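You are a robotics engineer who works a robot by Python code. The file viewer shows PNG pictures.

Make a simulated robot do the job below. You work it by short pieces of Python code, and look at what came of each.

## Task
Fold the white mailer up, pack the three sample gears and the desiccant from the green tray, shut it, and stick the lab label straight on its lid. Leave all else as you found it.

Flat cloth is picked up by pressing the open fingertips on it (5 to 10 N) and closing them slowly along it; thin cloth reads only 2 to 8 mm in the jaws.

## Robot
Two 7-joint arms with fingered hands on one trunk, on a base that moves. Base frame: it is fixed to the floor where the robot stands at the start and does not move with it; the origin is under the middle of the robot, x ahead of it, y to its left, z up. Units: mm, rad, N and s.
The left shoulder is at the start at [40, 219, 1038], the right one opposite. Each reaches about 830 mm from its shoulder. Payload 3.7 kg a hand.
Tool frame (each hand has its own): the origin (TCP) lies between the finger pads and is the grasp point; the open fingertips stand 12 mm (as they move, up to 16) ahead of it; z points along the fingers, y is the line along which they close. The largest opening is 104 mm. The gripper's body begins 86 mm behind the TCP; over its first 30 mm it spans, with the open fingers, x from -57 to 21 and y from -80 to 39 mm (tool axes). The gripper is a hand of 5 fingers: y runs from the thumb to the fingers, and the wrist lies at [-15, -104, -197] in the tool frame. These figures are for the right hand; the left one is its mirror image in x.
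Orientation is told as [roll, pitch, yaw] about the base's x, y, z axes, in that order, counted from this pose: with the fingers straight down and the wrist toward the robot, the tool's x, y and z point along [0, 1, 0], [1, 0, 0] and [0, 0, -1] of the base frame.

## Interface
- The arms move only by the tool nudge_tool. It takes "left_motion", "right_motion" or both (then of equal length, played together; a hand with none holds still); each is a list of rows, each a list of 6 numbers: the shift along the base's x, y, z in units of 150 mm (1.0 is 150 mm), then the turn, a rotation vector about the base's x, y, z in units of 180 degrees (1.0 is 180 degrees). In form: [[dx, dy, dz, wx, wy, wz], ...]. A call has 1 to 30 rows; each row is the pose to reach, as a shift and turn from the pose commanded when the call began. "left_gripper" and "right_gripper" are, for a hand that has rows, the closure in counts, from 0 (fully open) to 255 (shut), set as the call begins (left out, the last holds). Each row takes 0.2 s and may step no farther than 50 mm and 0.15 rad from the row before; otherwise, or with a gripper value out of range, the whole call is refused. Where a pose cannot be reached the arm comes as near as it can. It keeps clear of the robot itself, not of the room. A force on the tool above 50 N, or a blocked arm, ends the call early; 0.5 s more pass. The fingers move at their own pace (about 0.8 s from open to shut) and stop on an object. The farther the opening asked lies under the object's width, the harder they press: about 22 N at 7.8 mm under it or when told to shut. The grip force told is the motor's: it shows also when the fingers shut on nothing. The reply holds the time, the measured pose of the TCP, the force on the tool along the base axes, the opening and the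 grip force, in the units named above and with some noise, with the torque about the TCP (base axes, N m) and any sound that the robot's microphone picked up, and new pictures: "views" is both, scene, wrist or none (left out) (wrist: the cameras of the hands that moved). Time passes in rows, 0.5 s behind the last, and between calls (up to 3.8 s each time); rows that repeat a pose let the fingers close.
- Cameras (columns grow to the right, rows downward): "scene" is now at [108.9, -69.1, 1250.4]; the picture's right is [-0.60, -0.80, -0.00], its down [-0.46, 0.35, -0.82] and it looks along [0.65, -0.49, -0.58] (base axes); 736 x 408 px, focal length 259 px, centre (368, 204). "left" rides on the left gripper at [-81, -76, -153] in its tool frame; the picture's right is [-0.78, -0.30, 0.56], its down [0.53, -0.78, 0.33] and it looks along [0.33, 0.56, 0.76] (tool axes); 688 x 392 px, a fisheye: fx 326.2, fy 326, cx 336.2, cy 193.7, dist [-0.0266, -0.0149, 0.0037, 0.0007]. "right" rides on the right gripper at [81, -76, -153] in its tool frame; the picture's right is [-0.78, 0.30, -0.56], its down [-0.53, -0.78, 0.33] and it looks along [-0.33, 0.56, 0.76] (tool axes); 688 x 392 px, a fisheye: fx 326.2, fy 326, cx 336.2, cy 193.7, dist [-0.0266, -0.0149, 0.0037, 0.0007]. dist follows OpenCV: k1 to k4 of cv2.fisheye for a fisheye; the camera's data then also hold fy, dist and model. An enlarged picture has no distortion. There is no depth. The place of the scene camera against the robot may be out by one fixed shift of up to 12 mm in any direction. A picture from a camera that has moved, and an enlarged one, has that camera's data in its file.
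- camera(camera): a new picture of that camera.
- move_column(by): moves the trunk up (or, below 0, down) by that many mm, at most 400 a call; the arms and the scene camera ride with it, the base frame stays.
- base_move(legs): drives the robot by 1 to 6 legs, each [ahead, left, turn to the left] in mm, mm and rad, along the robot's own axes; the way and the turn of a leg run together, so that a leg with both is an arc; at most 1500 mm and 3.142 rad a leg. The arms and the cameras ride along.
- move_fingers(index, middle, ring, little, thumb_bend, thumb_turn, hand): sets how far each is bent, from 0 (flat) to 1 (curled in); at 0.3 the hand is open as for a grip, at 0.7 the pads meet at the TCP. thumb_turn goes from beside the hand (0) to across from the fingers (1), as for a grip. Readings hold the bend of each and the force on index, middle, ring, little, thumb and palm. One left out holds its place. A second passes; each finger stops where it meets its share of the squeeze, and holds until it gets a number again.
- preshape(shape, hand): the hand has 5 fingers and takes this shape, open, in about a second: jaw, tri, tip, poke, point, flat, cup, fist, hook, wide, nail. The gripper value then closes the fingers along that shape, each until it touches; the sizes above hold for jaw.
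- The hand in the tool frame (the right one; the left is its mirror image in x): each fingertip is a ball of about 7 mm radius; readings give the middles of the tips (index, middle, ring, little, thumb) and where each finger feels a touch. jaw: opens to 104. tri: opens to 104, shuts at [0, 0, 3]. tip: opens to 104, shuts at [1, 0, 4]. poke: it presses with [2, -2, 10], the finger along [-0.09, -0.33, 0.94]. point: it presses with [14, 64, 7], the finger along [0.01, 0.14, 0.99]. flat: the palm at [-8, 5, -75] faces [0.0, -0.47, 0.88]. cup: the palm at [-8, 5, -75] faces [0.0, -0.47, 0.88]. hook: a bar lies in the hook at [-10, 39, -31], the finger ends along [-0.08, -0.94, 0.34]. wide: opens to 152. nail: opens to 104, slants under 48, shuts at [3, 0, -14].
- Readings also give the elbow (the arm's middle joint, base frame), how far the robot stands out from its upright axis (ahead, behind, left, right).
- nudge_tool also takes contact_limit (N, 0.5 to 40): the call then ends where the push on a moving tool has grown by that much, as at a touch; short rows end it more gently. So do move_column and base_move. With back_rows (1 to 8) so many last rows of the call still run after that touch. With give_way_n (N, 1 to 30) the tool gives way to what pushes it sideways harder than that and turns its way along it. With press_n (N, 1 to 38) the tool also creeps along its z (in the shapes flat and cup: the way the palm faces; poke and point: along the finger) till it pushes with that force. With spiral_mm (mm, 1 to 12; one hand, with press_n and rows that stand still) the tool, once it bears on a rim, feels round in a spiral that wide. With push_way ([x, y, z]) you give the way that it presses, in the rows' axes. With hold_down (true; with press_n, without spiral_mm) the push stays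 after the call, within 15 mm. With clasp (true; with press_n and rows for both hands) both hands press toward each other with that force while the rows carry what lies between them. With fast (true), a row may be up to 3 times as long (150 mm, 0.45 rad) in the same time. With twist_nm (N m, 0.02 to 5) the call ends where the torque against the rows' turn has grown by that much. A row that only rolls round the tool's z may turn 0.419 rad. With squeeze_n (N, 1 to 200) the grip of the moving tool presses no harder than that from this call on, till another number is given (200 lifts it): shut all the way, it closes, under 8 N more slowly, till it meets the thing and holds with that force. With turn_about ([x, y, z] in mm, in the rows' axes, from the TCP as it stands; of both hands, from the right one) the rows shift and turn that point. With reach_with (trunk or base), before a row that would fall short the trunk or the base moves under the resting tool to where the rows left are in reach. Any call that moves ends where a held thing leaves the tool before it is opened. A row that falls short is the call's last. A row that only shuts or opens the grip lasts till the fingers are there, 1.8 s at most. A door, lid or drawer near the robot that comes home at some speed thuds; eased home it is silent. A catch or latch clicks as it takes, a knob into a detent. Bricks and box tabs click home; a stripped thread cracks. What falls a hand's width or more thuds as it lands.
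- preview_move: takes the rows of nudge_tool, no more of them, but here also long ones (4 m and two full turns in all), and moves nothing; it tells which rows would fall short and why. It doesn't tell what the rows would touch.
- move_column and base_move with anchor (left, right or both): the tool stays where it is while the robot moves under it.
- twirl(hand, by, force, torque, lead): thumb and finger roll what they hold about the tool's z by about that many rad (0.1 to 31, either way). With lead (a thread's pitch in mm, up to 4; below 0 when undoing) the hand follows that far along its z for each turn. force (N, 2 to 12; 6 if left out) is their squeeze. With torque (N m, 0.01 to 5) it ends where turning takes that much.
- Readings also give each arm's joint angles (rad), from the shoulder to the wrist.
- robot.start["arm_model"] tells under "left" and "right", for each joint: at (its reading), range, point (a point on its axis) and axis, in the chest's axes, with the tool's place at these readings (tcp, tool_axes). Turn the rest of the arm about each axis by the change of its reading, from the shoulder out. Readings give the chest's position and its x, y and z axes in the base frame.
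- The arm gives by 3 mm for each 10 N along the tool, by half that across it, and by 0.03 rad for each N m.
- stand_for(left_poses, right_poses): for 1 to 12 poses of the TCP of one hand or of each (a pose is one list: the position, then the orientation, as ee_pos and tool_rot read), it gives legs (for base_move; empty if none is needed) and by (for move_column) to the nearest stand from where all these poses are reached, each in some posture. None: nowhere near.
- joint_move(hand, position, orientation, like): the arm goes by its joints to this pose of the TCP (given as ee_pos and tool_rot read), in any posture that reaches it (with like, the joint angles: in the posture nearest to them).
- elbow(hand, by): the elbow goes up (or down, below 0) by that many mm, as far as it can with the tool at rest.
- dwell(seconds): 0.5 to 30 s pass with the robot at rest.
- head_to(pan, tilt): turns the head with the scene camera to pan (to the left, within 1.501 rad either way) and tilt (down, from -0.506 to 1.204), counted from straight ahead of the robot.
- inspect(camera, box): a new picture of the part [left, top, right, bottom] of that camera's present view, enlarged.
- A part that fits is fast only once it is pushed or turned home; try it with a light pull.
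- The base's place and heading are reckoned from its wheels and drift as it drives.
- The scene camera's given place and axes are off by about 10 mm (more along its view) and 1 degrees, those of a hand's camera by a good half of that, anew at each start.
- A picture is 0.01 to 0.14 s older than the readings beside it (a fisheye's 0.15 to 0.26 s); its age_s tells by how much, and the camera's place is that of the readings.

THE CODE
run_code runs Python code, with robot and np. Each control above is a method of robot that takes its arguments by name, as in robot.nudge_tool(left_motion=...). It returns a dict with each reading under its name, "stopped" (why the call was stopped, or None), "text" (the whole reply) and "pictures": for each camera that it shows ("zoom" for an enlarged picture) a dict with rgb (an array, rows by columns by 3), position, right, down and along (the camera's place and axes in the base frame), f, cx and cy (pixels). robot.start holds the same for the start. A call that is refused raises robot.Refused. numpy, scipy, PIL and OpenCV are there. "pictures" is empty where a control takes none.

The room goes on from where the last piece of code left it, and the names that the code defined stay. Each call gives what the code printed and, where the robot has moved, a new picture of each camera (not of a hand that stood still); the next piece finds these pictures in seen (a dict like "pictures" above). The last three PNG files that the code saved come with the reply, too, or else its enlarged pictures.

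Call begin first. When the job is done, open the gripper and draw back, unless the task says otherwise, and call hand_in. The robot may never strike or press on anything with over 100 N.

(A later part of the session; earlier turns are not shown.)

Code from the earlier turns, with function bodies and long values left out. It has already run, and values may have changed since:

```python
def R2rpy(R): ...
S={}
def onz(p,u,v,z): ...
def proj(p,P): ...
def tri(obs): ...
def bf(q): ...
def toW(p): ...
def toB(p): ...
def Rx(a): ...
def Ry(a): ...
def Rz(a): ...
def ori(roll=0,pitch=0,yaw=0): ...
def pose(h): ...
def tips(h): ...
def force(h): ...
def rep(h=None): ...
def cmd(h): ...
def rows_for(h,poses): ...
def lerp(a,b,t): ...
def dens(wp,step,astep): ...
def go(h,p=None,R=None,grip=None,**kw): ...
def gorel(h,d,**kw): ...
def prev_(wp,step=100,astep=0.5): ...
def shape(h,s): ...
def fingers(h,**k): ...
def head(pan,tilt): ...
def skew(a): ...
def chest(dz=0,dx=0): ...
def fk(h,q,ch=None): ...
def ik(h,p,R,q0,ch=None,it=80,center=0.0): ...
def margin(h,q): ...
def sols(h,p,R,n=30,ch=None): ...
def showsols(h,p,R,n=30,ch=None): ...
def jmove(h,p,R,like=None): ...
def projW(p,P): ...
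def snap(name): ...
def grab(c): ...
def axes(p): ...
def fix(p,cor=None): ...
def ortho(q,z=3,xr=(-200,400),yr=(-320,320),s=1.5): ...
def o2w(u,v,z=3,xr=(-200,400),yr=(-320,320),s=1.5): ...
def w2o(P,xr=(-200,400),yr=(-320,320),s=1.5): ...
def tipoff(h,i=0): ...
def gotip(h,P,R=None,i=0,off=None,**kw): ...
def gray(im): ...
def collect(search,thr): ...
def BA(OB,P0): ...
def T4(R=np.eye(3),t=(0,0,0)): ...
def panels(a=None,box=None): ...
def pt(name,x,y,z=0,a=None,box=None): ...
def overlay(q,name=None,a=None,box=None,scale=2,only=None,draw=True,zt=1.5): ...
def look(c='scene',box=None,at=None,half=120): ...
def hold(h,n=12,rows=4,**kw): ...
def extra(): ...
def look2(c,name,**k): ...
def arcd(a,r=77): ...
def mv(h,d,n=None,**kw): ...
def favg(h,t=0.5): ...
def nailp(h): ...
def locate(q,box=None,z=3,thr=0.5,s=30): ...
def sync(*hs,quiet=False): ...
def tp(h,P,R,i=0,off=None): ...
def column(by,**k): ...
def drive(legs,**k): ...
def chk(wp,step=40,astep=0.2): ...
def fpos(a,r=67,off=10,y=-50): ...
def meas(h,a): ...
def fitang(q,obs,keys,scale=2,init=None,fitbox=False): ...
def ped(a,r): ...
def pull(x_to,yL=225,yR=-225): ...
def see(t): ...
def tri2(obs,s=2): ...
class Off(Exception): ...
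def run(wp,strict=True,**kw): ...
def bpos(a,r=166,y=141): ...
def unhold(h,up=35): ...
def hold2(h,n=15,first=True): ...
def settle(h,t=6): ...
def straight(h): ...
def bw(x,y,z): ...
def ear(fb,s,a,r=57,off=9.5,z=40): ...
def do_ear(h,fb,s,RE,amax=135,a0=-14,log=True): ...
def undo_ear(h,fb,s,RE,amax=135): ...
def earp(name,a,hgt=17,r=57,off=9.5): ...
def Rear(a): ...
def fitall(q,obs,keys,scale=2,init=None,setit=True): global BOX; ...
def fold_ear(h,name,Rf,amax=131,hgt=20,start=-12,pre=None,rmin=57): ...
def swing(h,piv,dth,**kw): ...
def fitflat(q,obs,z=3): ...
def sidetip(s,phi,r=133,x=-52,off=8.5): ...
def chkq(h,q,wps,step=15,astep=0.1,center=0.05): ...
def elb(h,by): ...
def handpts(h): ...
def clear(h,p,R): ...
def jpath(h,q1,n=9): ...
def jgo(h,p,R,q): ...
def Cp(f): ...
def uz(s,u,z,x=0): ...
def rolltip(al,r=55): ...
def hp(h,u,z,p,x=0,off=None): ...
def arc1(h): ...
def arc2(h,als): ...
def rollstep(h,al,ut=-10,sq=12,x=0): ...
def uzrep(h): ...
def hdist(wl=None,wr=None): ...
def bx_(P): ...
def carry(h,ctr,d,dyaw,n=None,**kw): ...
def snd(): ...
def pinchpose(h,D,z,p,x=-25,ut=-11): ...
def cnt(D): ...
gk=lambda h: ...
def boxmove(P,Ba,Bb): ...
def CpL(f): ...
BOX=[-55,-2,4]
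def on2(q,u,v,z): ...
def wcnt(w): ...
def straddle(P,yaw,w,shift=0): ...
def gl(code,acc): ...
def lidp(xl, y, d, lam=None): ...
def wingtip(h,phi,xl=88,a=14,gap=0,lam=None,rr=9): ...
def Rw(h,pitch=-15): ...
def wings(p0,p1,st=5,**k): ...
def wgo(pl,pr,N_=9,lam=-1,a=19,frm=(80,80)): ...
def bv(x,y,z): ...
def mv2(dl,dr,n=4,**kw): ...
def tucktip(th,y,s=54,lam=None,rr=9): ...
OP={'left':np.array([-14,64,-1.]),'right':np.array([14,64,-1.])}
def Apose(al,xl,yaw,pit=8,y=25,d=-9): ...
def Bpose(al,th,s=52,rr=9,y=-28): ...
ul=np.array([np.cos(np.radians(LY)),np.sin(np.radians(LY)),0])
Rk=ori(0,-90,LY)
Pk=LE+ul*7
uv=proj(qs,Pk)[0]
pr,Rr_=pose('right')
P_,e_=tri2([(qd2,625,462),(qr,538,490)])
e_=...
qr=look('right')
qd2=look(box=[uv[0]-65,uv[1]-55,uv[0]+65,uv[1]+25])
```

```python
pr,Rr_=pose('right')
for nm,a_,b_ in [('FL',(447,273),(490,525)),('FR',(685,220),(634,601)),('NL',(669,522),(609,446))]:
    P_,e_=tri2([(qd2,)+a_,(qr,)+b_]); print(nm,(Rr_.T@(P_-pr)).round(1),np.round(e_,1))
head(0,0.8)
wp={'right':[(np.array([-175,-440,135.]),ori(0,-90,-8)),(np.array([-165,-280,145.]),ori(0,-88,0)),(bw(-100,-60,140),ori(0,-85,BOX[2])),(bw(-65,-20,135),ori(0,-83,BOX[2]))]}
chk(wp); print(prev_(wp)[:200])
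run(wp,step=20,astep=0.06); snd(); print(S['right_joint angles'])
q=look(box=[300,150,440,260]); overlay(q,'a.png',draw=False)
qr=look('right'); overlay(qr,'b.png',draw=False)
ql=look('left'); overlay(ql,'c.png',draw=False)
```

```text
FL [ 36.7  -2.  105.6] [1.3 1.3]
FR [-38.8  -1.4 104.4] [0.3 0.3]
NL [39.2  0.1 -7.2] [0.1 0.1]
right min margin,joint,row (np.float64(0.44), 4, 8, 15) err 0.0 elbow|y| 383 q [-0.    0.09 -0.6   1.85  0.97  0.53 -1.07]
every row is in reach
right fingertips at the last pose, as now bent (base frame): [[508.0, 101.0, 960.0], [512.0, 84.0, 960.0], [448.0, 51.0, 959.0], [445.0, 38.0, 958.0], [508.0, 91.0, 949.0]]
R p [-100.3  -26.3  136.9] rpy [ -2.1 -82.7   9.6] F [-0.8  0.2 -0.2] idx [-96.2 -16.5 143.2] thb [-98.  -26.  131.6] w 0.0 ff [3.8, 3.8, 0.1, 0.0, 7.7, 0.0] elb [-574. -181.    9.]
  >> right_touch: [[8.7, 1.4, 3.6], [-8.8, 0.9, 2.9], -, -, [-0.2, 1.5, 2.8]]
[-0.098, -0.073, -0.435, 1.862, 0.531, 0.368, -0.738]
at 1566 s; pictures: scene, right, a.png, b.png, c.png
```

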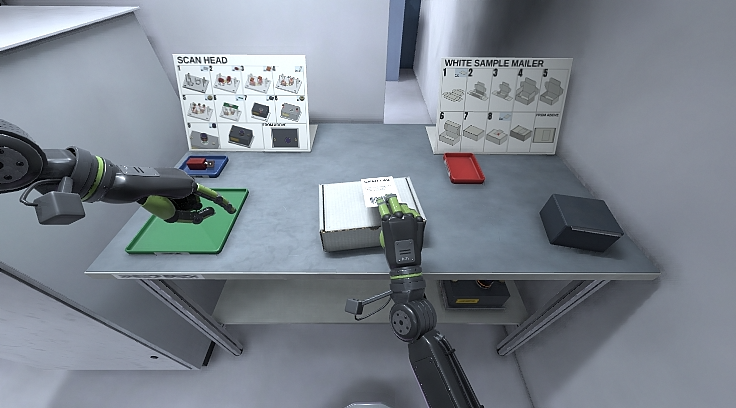

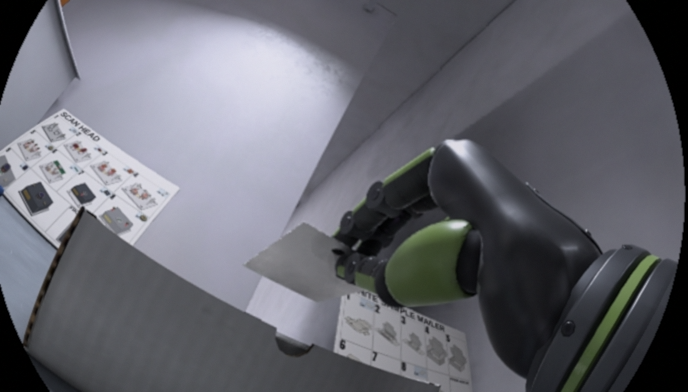

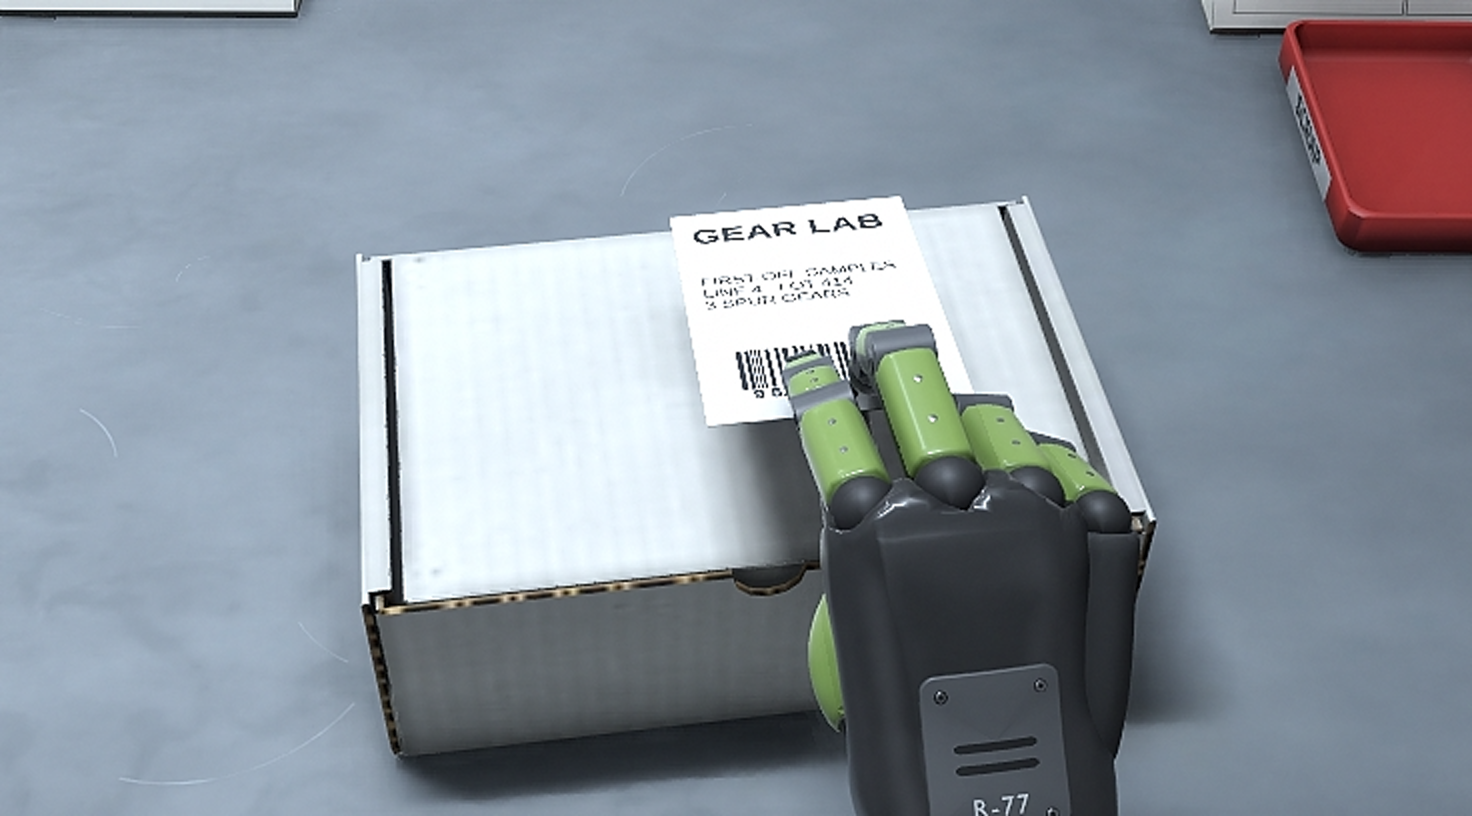

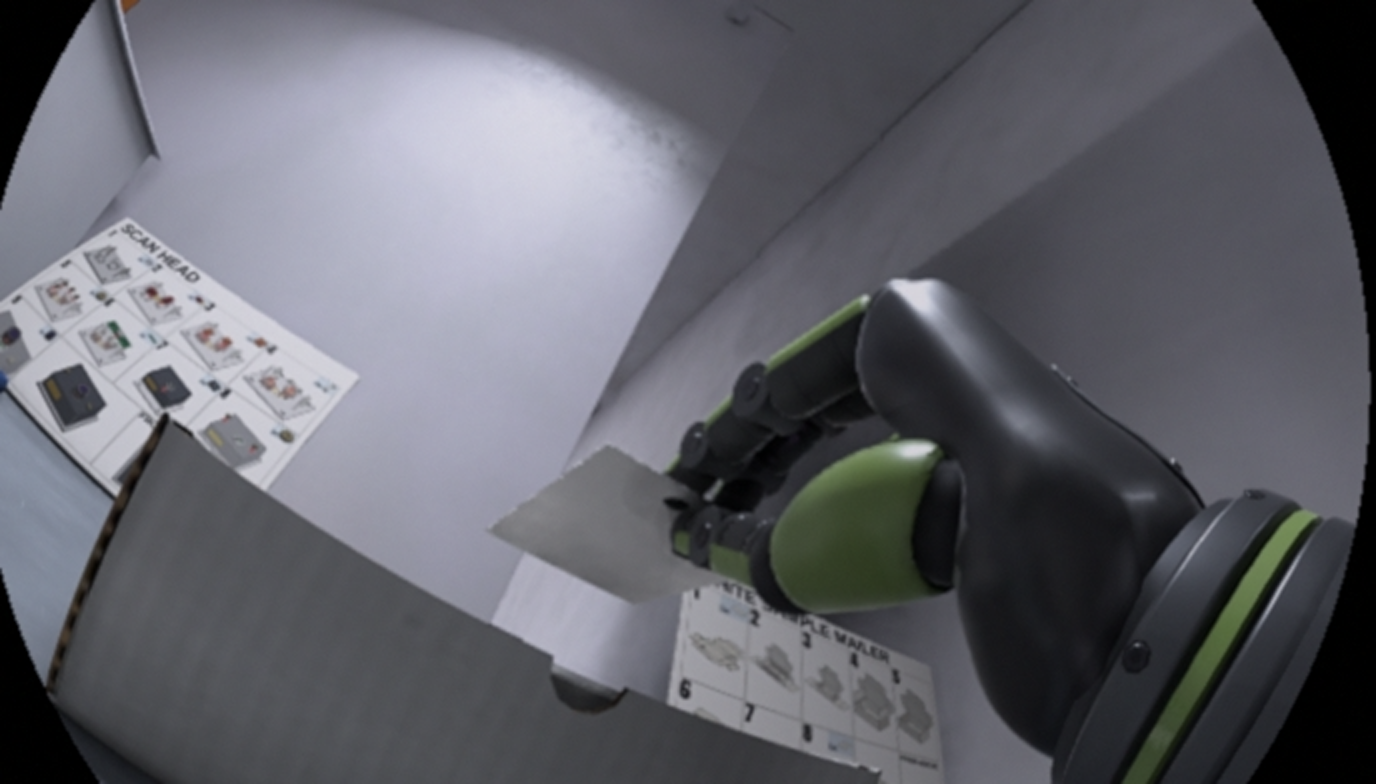

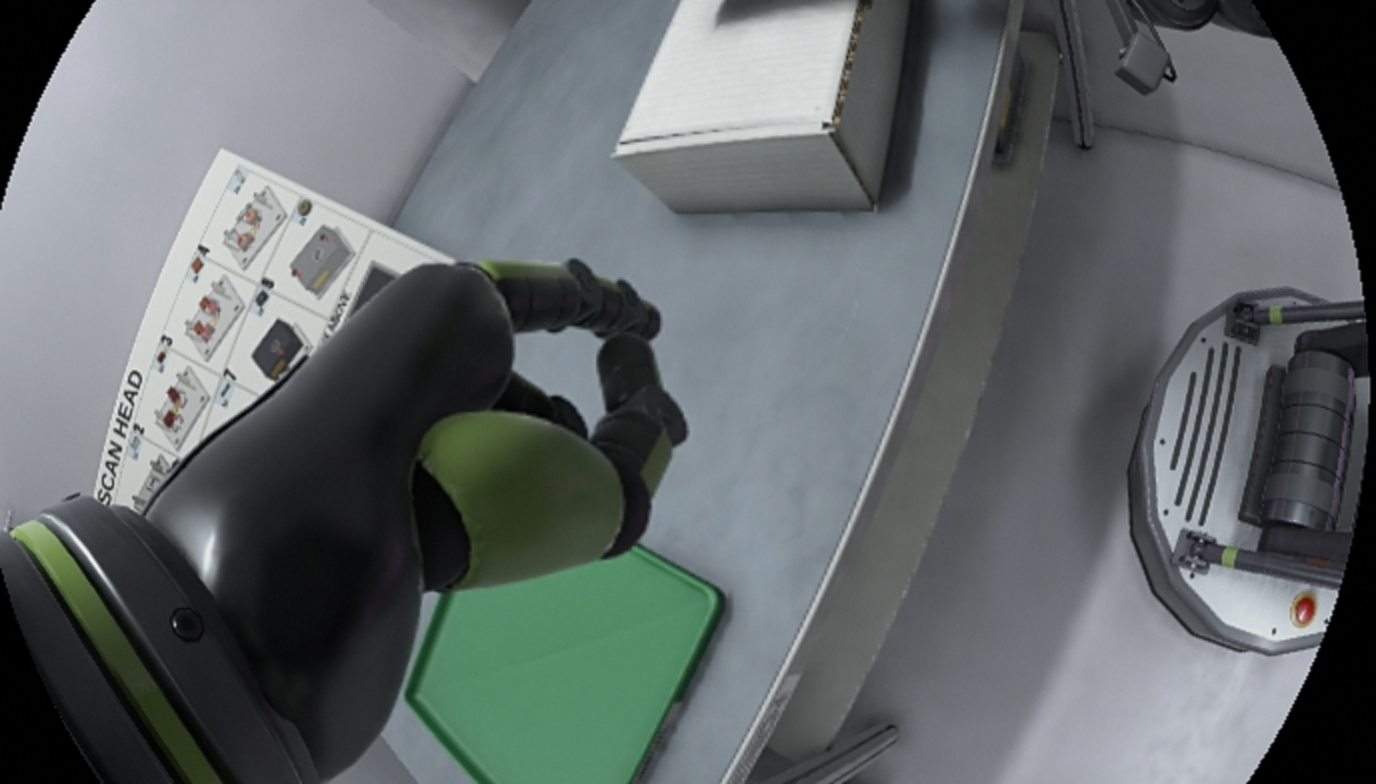

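```python
RA=ori(0,4,BOX[2]-75)
wl=[tp('left',bw(-20,150,180),ori(0,2,-55),off=OP['left']),tp('left',bw(45,15,175),RA,off=OP['left'])]
chk({'left':wl}); print(hdist(wl[-1],cmd('right')))
run({'left':wl},step=25); sync()
q=look(box=[300,150,440,260]); overlay(q,'a.png',draw=False)
qr=look('right',box=[220,190,380,320]); overlay(qr,'b.png',draw=False)
ql=look('left'); overlay(ql,'c.png',draw=False)
```

```text
left min margin,joint,row (np.float64(0.47), 4, 0, 8) err 0.0 elbow|y| 530 q [ 1.49  0.45 -1.21  1.16  1.63 -1.33 -0.48]
(94, np.int64(0), np.int64(0))
L p [ -5.8  87.9 175.8] rpy [ -0.2   4.1 -67.9] F [0.1 0.6 0.3] idx [  4.7  24.1 171.2] thb [ -9.   51.8 200. ] w 0.0 ff [0.0, 0.0, 0.0, 0.1, 0.0, 0.0] elb [-255.  329.  278.]
  >> right_touch: [[7.9, -1.0, 3.8], [-8.5, 1.7, 2.6], -, -, [0.1, -0.6, 2.9]]
at 1570 s; pictures: scene, left, a.png, b.png, c.png
```

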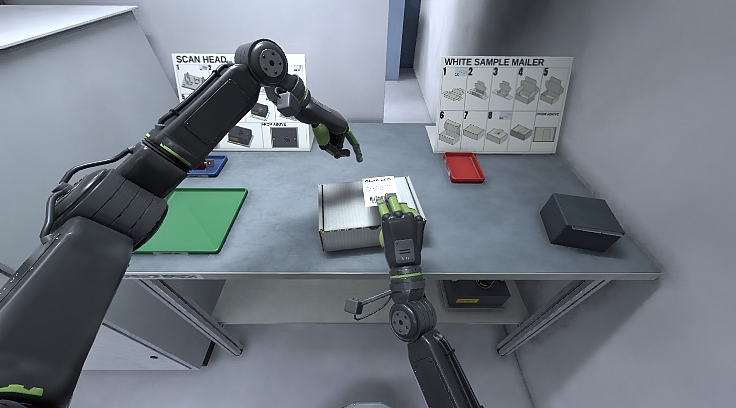

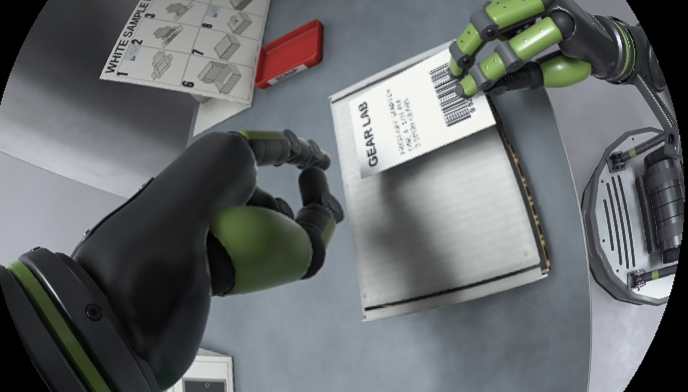

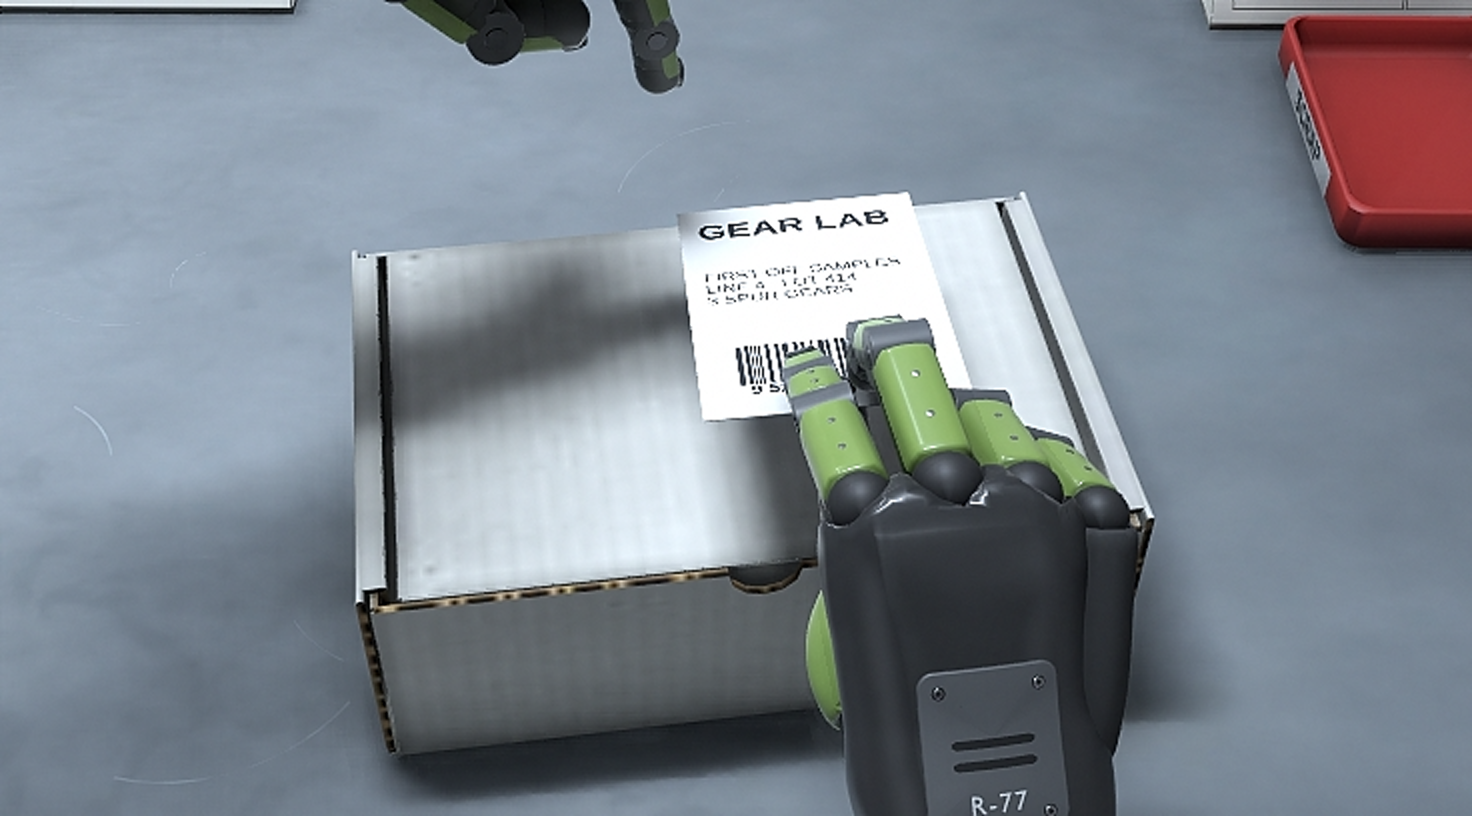

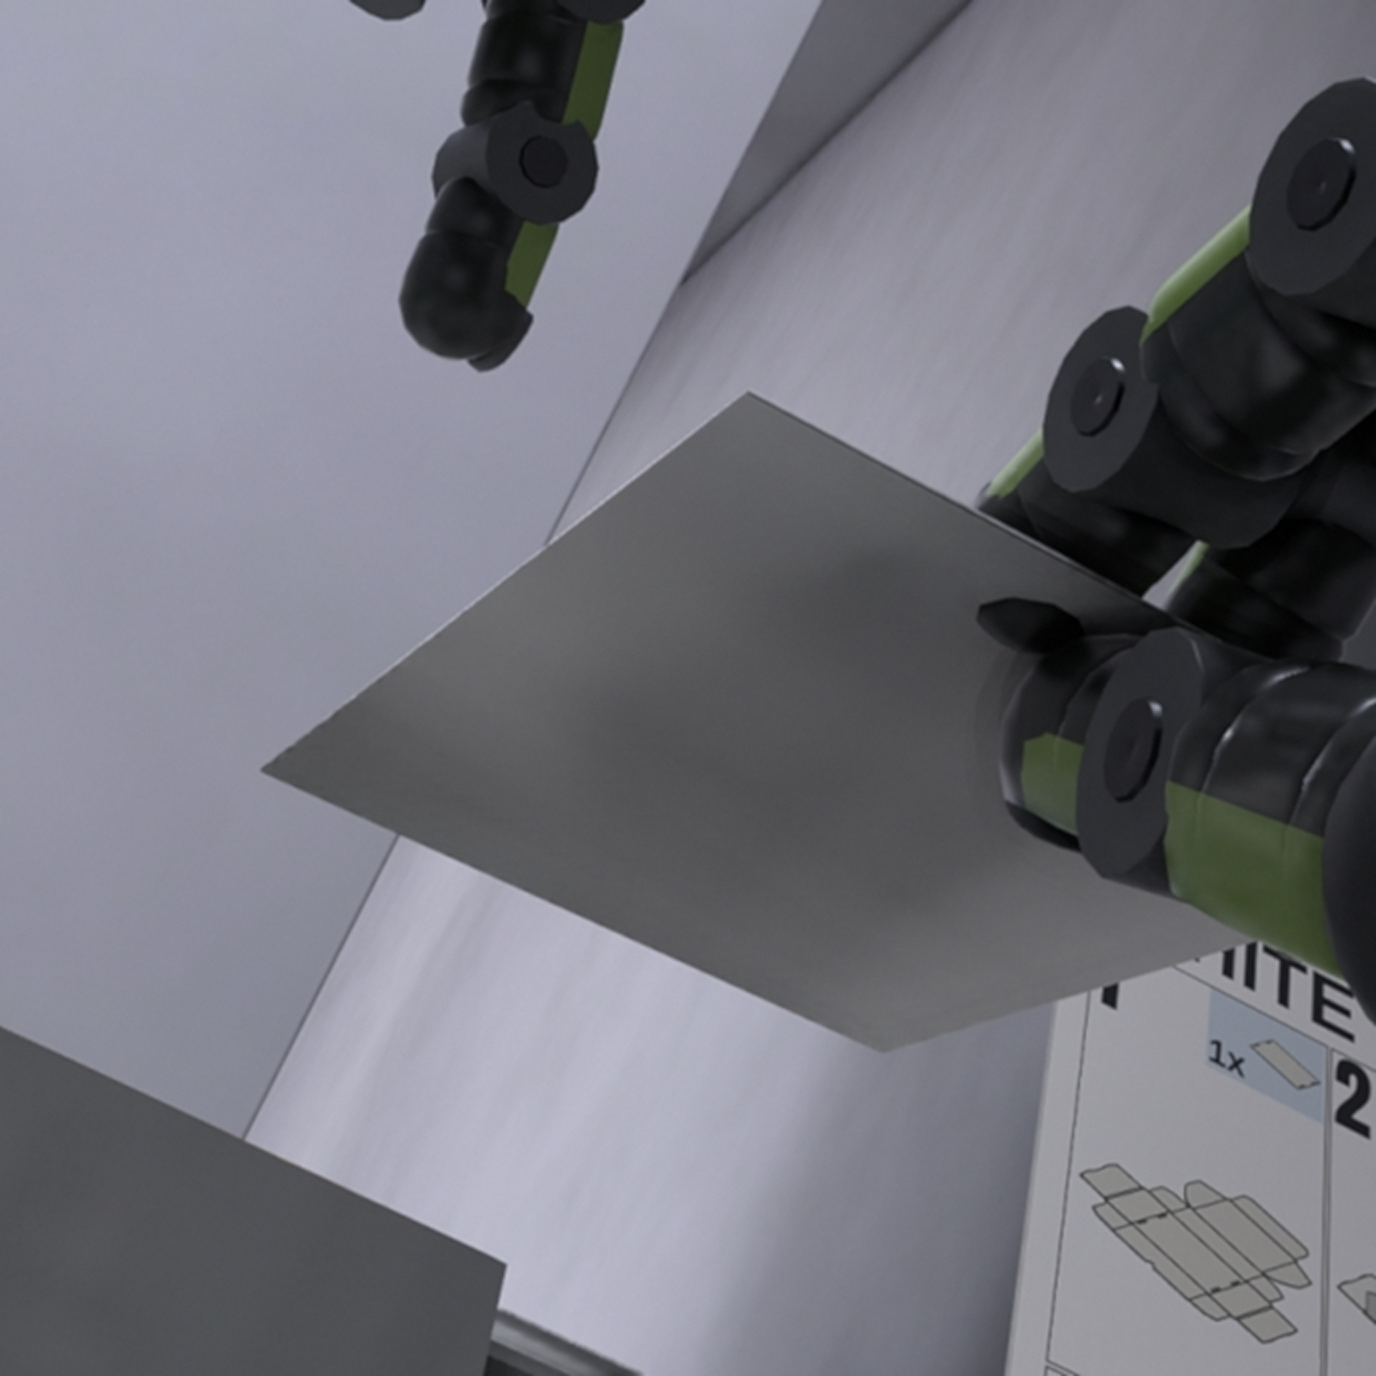

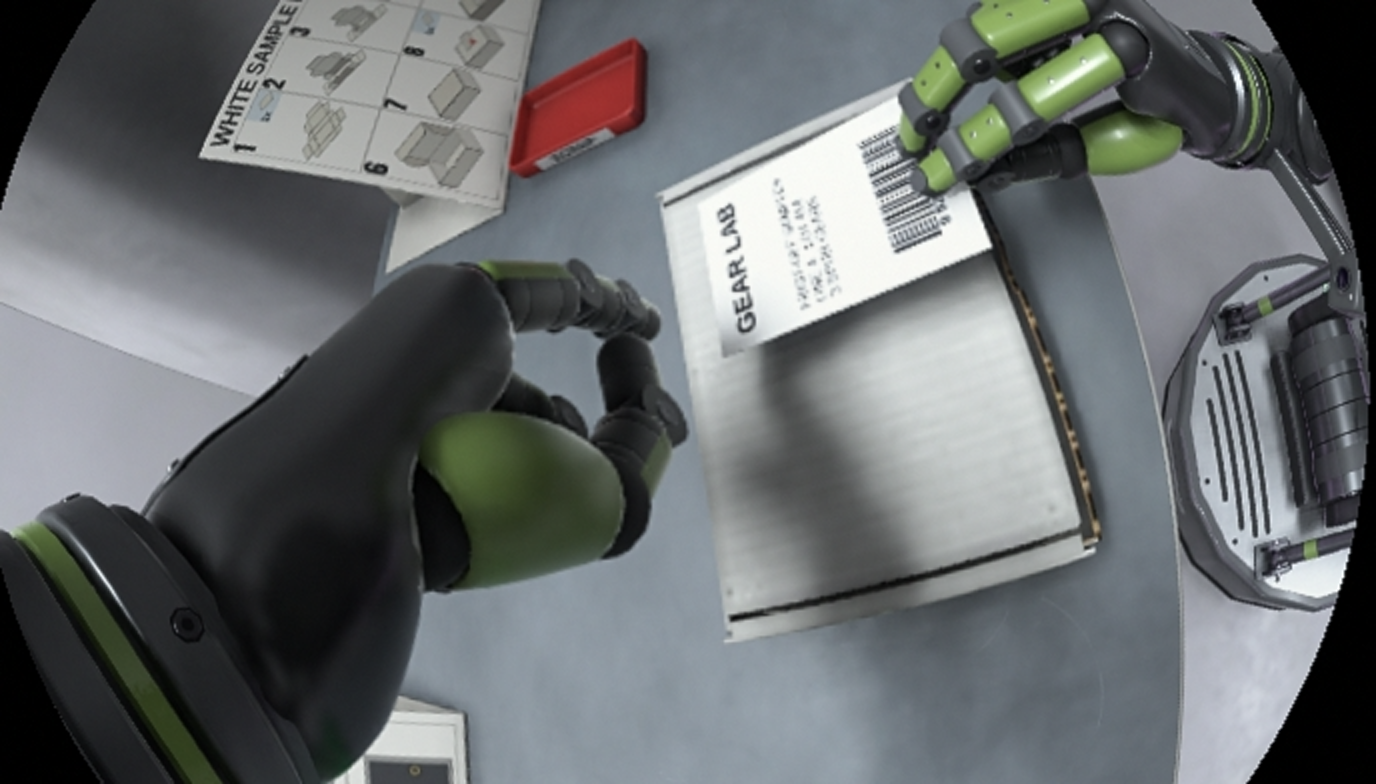

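```python
def T2(lst,nm=''):
    P_,e_=tri2(lst); print(nm,bx_(P_).round(1),np.round(e_,1)); return P_
B_BL=T2([(q,352,251),(ql,726,641)],'box BL'); B_BR=T2([(q,1024,193),(ql,657,194)],'box BR'); B_FL=T2([(q,356,602),(ql,1097,552)],'box FL')
L_BL=T2([(q,388,256),(ql,731,614)],'lid BL'); L_BR=T2([(q,996,202),(ql,665,205)],'lid BR'); L_FL=T2([(q,398,601),(ql,1082,527)],'lid FL')
A=T2([(q,677,214),(ql,723,356),(qr,261,770)],'lab FL'); B=T2([(q,907,192),(ql,698,202),(qr,884,1052)],'lab FR'); C=T2([(q,703,421),(ql,992,248),(qr,749,391)],'lab NL')
def ang(u,v): d=bx_(u)-bx_(v); return np.degrees(np.arctan2(d[1],d[0]))
print('box side',ang(B_BL,B_FL),'back',ang(B_BL,B_BR)-90,'lid back',ang(L_BL,L_BR)-90,'lid side',ang(L_BL,L_FL))
print('label side',ang(A,C),'far',ang(A,B)-90)
pr,Rr_=pose('right')
print([(Rr_.T@(P_-pr)).round(1) for P_ in (A,B,C)],S['right_fingertips'])
```

```text
box BL [ 76.6 120.1  81.2] [0.2 0.2]
box BR [  78.2 -118.7   79.9] [0.1 0.1]
box FL [-78.9 120.   81.6] [0.4 0.4]
lid BL [ 72.8 108.3  80.6] [0.6 0.6]
lid BR [  73.8 -107.3   80.8] [0.2 0.2]
lid FL [-75.7 108.7  76.1] [0.6 0.6]
lab FL [ 41.2  10.3 115.5] [0.6 0.3 0.8]
lab FR [ 37.6 -65.4 119.2] [1.  0.3 1.2]
lab NL [-71.1  16.9 135. ] [0.3 0.8 1. ]
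box side 0.06744614065546953 back 0.38307393497851194 lid back 0.24805013967277034 lid side -0.12481927421486523
label side -3.385743297887168 far -2.7575667214160404
[array([ 32.9,  -5.4, 107.7]), array([-42.8,  -2.5, 103.4]), array([40. , -0.3, -6.1])] [[9.6, 5.3, 4.2], [-9.1, 6.2, 2.6], [-24.7, -3.9, -65.9], [-37.1, -5.9, -71.5], [0.0, -5.0, 3.0]]
at 1570 s; pictures: none, as the robot has not moved
```

```python
def labframe(A,B,C):
    ex_=(A-C)/np.linalg.norm(A-C); ey_=(A-B)/np.linalg.norm(A-B)
    ez_=np.cross(ex_,ey_); ez_/=np.linalg.norm(ez_)
    # split the non-orthogonality between both edges
    e2=np.cross(ey_,ez_); ex_=ex_*0.6+e2*0.4; ex_/=np.linalg.norm(ex_); ey_=np.cross(ez_,ex_)
    return (A+B)/2,np.c_[ex_,ey_,ez_]
from scipy.spatial.transform import Rotation as Rot_
def labgoal(Fw,Rl_,h,tilt=15.5,x=57,y=-20):
    pr,Rr_=pose('right')
    Ft=Rr_.T@(Fw-pr); Rt=Rr_.T@Rl_
    Rd=Rot_.from_euler('ZY',[BOX[2]+0.15,tilt],degrees=True).as_matrix()
    Rh=Rd@Rt.T
    return bw(x,y,80+h)-Rh@Ft,Rh
Fw,Rl_=labframe(A,B,C)
g=labgoal(Fw,Rl_,7); print(bx_(g[0]),np.degrees(R2rpy(g[1])))
g1=labgoal(Fw,Rl_,25)
for t_ in [(0,-13,3),(0,-26,-16),(0,-31,-28),(0,-39,-49),(0,-68,-100),(81,-76,-153),(-15,-104,-197)]:
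    print(t_,bx_(g[0]+g[1]@np.array(t_,float)-np.array([0,0,7])).round(0))
chk({'right':[g1,g]})
run({'right':[g1,g]},step=6,astep=0.03); sync(); snd()
run({'left':[tp('left',bw(50,-5,135),RA,off=OP['left'])]},step=15,quiet=True)
q=look(box=[300,150,440,260]); overlay(q,'a.png',draw=False)
qr=look('right',box=[220,190,380,320]); overlay(qr,'b.png',draw=False)
ql=look('left'); overlay(ql,'c.png',draw=False)
print(S['right_fingertips'])
```

```text
[-45.127 -21.74  114.407] [ 13.075 -76.908  -2.322]
(0, -13, 3) [-45. -21.  94.]
(0, -26, -16) [-67. -22.  86.]
(0, -31, -28) [-79. -22.  83.]
(0, -39, -49) [-102.  -23.   80.]
(0, -68, -100) [-158.  -25.   63.]
(81, -76, -153) [-215.   53.   71.]
(-15, -104, -197) [-259.  -45.   49.]
right min margin,joint,row (np.float64(0.3), 2, 0, 2) err 0.0 elbow|y| 199 q [-0.03 -0.01 -0.47  1.82  0.9   0.33 -0.96]
R p [-80.3 -23.3 113.6] rpy [ 12.8 -77.   -2. ] F [ 0.6  0.4 -0.2] idx [-77.  -14.5 118.6] thb [-78.  -23.7 108. ] w 0.0 ff [4.4, 3.6, 0.0, 0.0, 8.0, 0.1] elb [-555. -203.   11.]
  >> right_touch: [[8.0, 0.4, 3.9], [-8.9, 1.1, 3.8], -, -, [-0.8, -0.4, 2.8]]
[[8.3, 5.6, 3.8], [-8.0, 5.8, 3.7], [-24.7, -3.9, -65.9], [-37.1, -5.9, -71.5], [-1.1, -4.9, 3.4]]
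at 1574 s; pictures: scene, right, left, a.png, b.png, c.png
```

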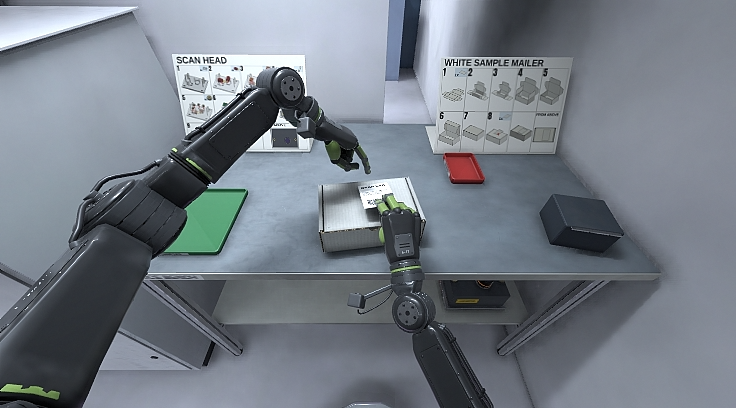

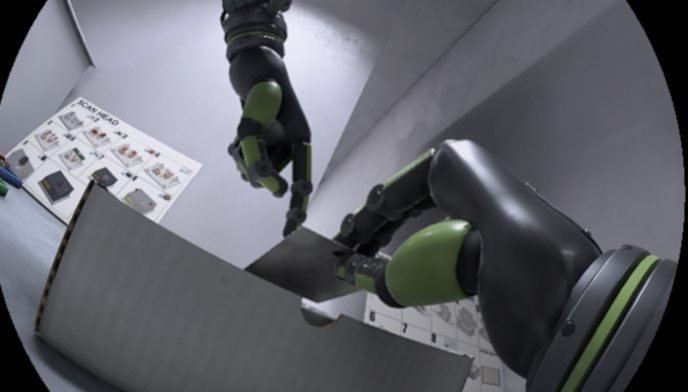

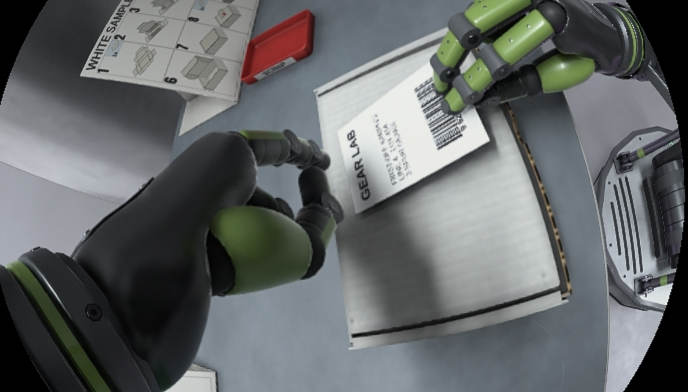

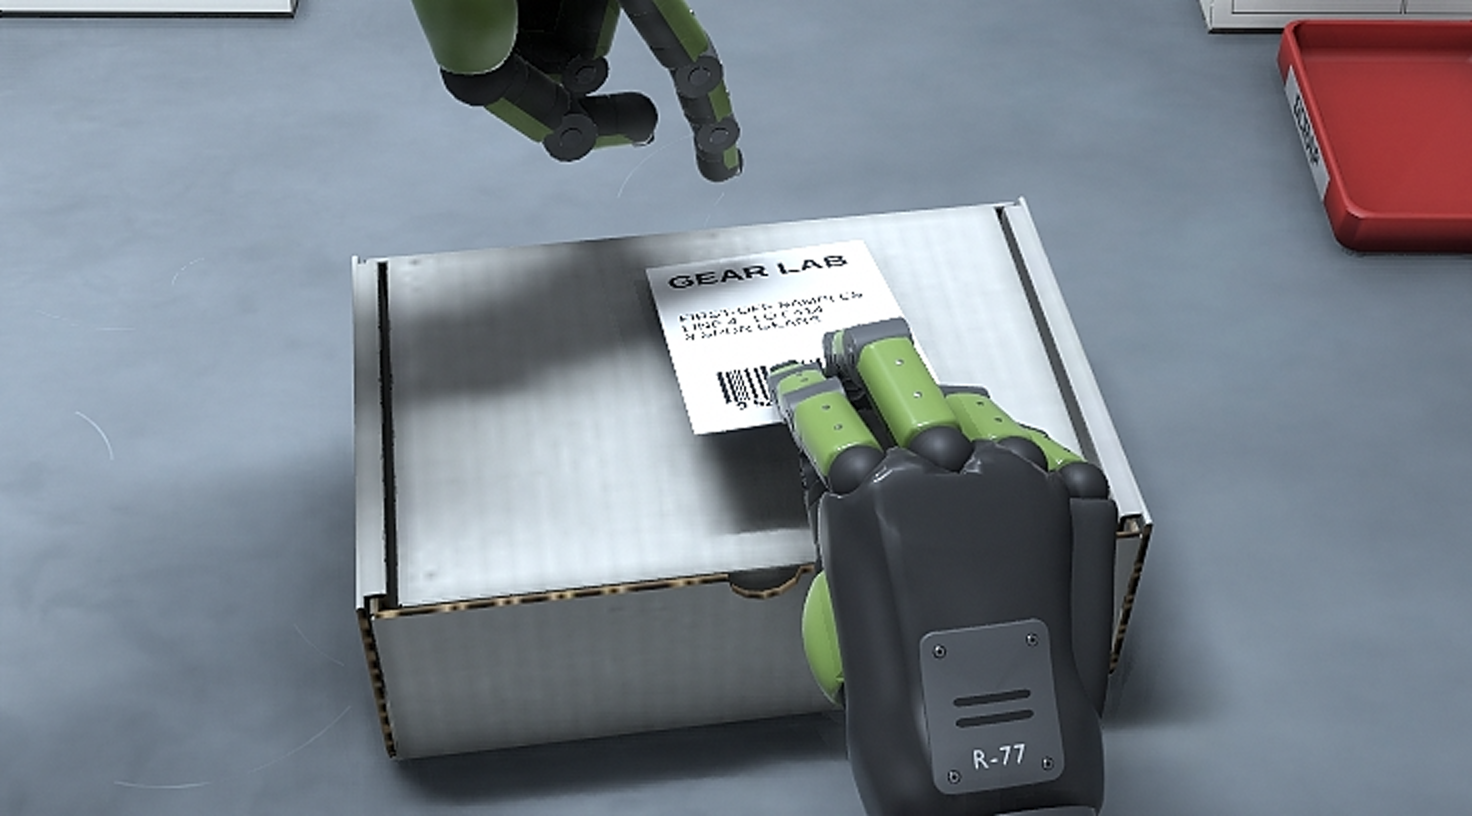

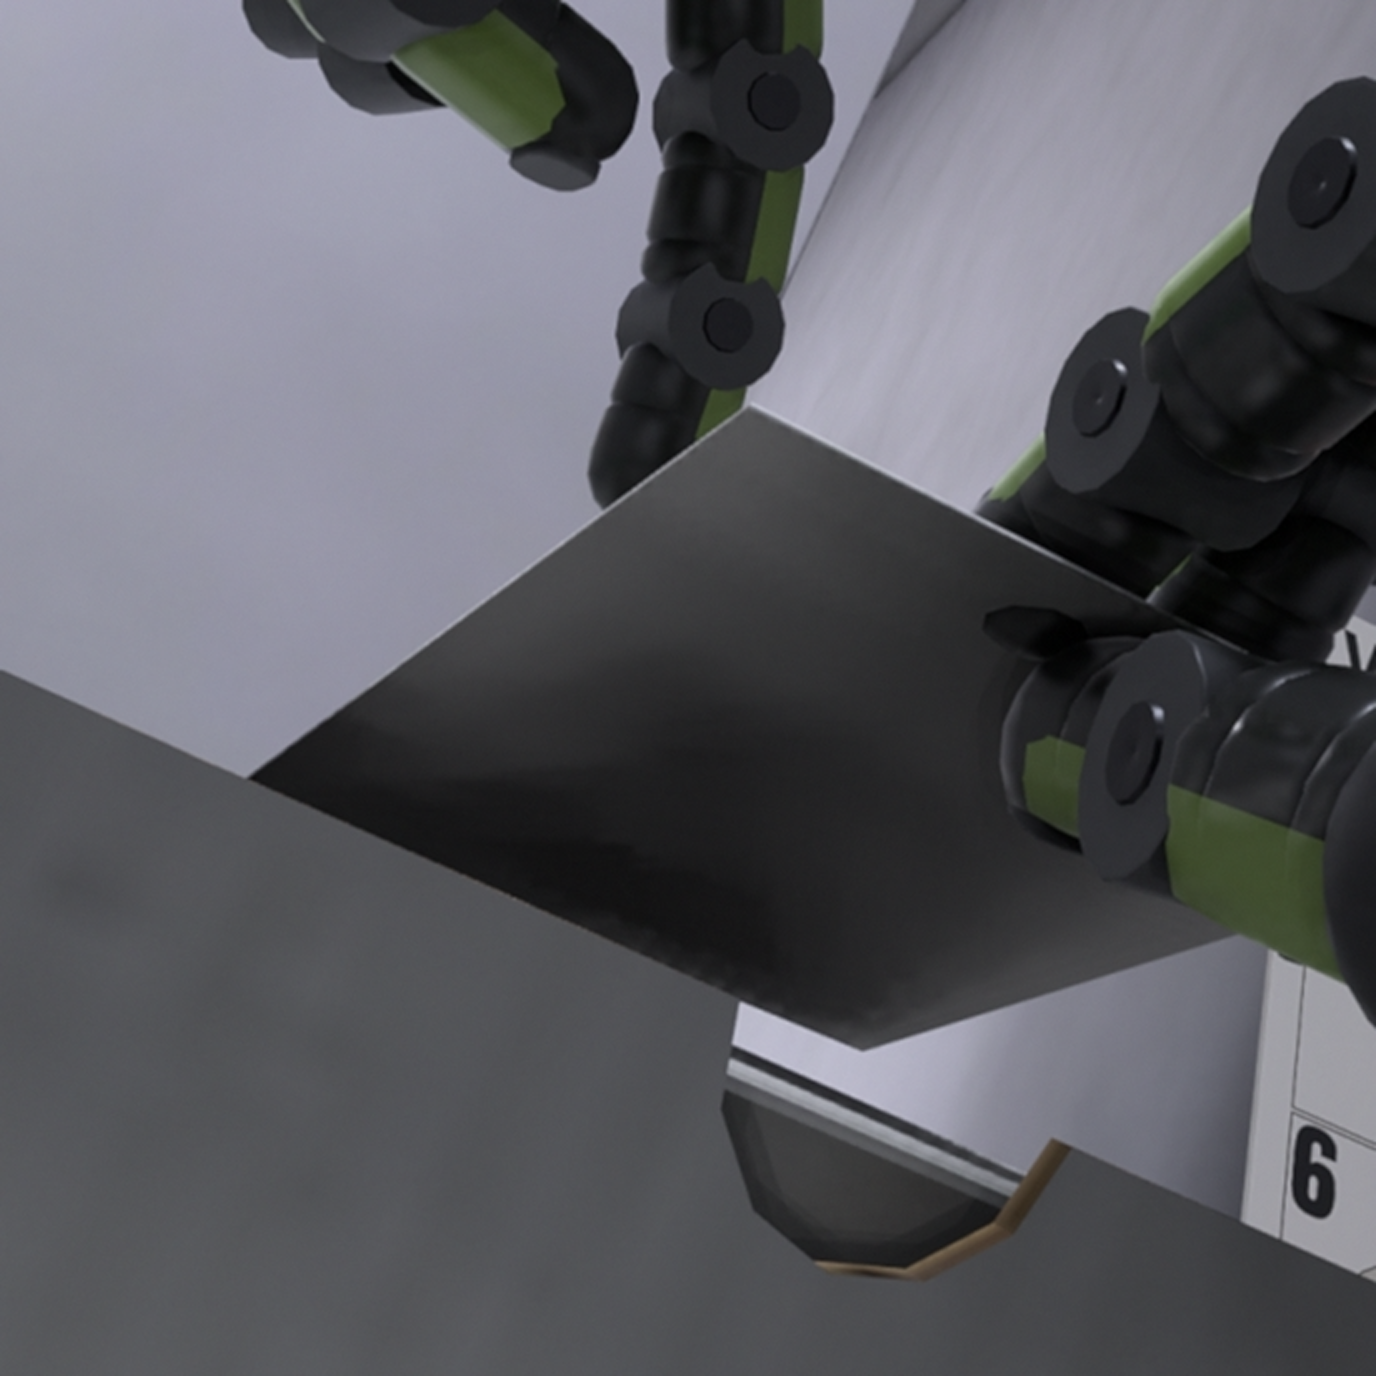

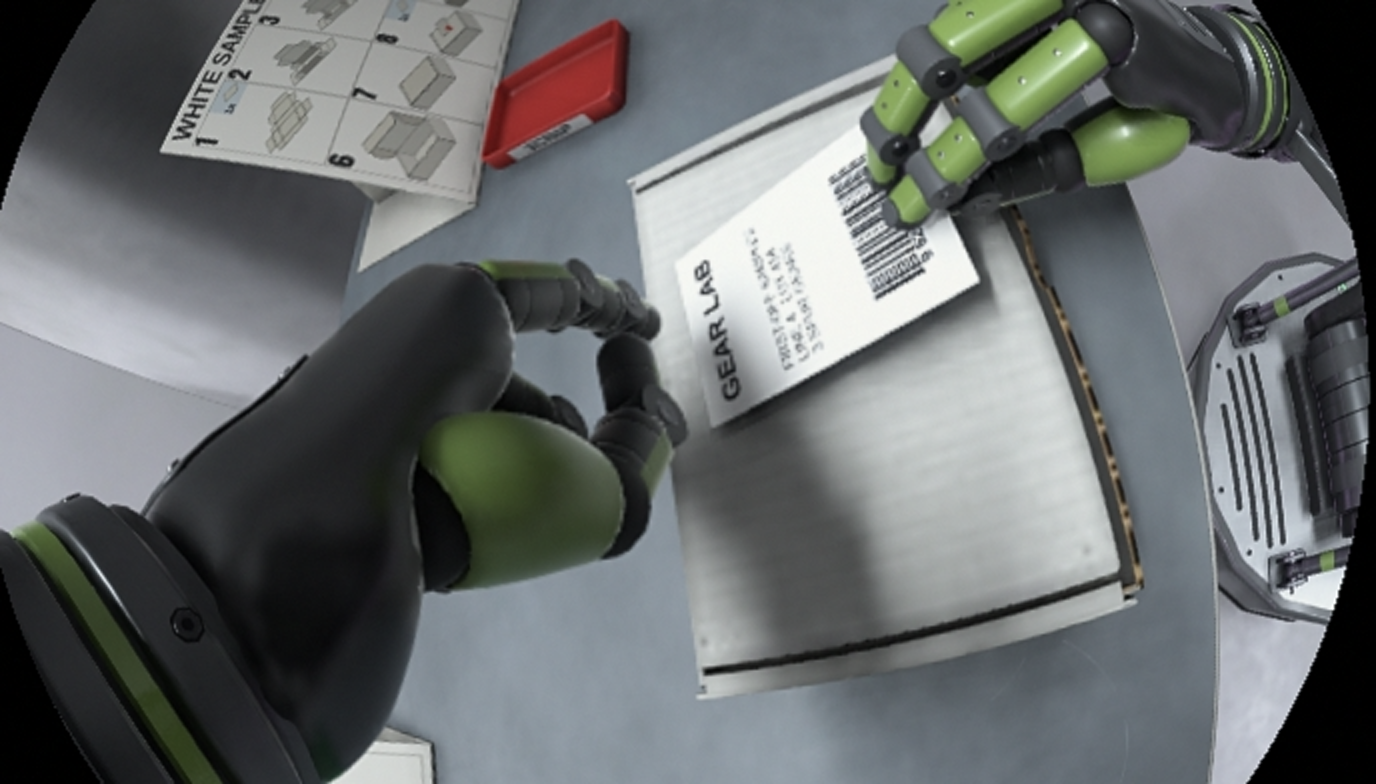

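```python
B_BL=T2([(q,352,257),(ql,697,698)],'box BL'); B_BR=T2([(q,1024,198),(ql,628,180)],'box BR'); B_FL=T2([(q,356,607),(ql,1137,603)],'box FL')
A=T2([(q,646,268),(ql,713,427),(qr,243,780)],'lab FL'); B=T2([(q,862,241),(ql,675,262),(qr,863,1050)],'lab FR'); C=T2([(q,694,435),(ql,979,283),(qr,751,403)],'lab NL')
print('box side',ang(B_BL,B_FL),'back',ang(B_BL,B_BR)-90)
print('label side',ang(A,C),'far',ang(A,B)-90)
pr,Rr_=pose('right')
print([(Rr_.T@(P_-pr)).round(1) for P_ in (A,B,C)])
```

```text
box BL [ 81.2 120.6  76.9] [0.1 0.1]
box BR [  79.8 -119.8   79.2] [0.6 0.6]
box FL [-77.8 119.8  80.5] [0. 0.]
lab FL [53.7 20.3 84.6] [0.3 0.6 0.6]
lab FR [ 57.8 -55.6  85.4] [0.8 0.7 0.4]
lab NL [-54.6  17.3 115.8] [0.8 0.7 0.5]
box side 0.264770364409168 back -0.33060692118786505
label side 1.5518090417604564 far 3.06002124491161
[array([ 35. ,  -9.8, 107.2]), array([-40.8,  -5.3, 106.3]), array([39.3, -3.3, -5.3])]
at 1574 s; pictures: none, as the robot has not moved
```

```python
from scipy.optimize import least_squares as lsq_
LW,LL=76.2,113.0
CN={'FL':(0,LW/2),'FR':(0,-LW/2),'NL':(-LL,LW/2),'NR':(-LL,-LW/2)}
def labfit(obs,flat=False):
    def mk(x):
        R_=Rot_.from_euler('ZYX',[BOX[2]+x[3],x[4],x[5]],degrees=True).as_matrix()
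        return bw(x[0],x[1],x[2]),R_
    def res(x):
        F_,R_=mk(x); o=[]
        for qq,k,u,v in obs:
            P_=F_+R_@np.array([CN[k][0],CN[k][1],0])
            P0=on2(qq,u,v,0.); P1=on2(qq,u,v,200.); d=(P1-P0)/np.linalg.norm(P1-P0)
            o+=list(np.cross(P_-P0,d))
        return o
    s=lsq_(res,[57,-20,85,0,15,0]); print('far centre',s.x[:3].round(1),'yaw,tilt,roll',s.x[3:].round(2),'res',np.abs(s.fun).max().round(2))
    return mk(s.x)
Fw,Rl_=labfit([(q,'FL',646,268),(ql,'FL',713,427),(qr,'FL',243,780),(q,'FR',862,241),(ql,'FR',675,262),(qr,'FR',863,1050),(q,'NL',694,435),(ql,'NL',979,283),(qr,'NL',751,403)])
g=labgoal(Fw,Rl_,0.0,tilt=16.5); print(bx_(g[0]),np.degrees(R2rpy(g[1])))
print([bx_(g[0]+g[1]@np.array(t_,float)).round(0) for t_ in [(0,-26,-16),(0,-31,-28),(0,-39,-49)]])
```

```text
far centre [ 55.6 -17.5  85.1] yaw,tilt,roll [ 1.85 16.05 -1.1 ] res 0.93
[-45.137 -21.206 111.571] [ 16.956 -76.315  -8.063]
[array([-67., -20.,  90.]), array([-79., -20.,  88.]), array([-102.,  -20.,   85.])]
at 1574 s; pictures: none, as the robot has not moved
```

```python
g1=labgoal(Fw,Rl_,4.0,tilt=15.7); g=labgoal(Fw,Rl_,-0.7,tilt=15.7)
run({'right':[g1,g1,g]},step=1.5,astep=0.015); snd()
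print(S['right_fingertips'])
q=look(box=[300,150,440,260]); overlay(q,'a.png',draw=False)
ql=look('left'); overlay(ql,'c.png',draw=False)
qr=look('right',box=[220,190,380,320]); overlay(qr,'b.png',draw=False)
```

```text
R p [-80.8 -23.2 109.2] rpy [ 17.8 -77.1  -9. ] F [-0.  -0.4 -0.3] idx [-76.9 -14.2 113.6] thb [-79.3 -22.6 103.6] w 0.0 ff [3.9, 3.7, 0.0, 0.0, 7.5, 0.0] elb [-551. -204.    7.]
  >> right_touch: [[8.0, 0.0, 3.8], [-8.9, 1.0, 3.5], -, -, [-0.4, 0.4, 2.7]]
[[8.6, 4.8, 4.3], [-8.0, 5.8, 3.7], [-24.7, -3.9, -65.9], [-37.1, -5.9, -71.5], [0.0, -5.1, 2.8]]
at 1576 s; pictures: scene, right, a.png, c.png, b.png
```

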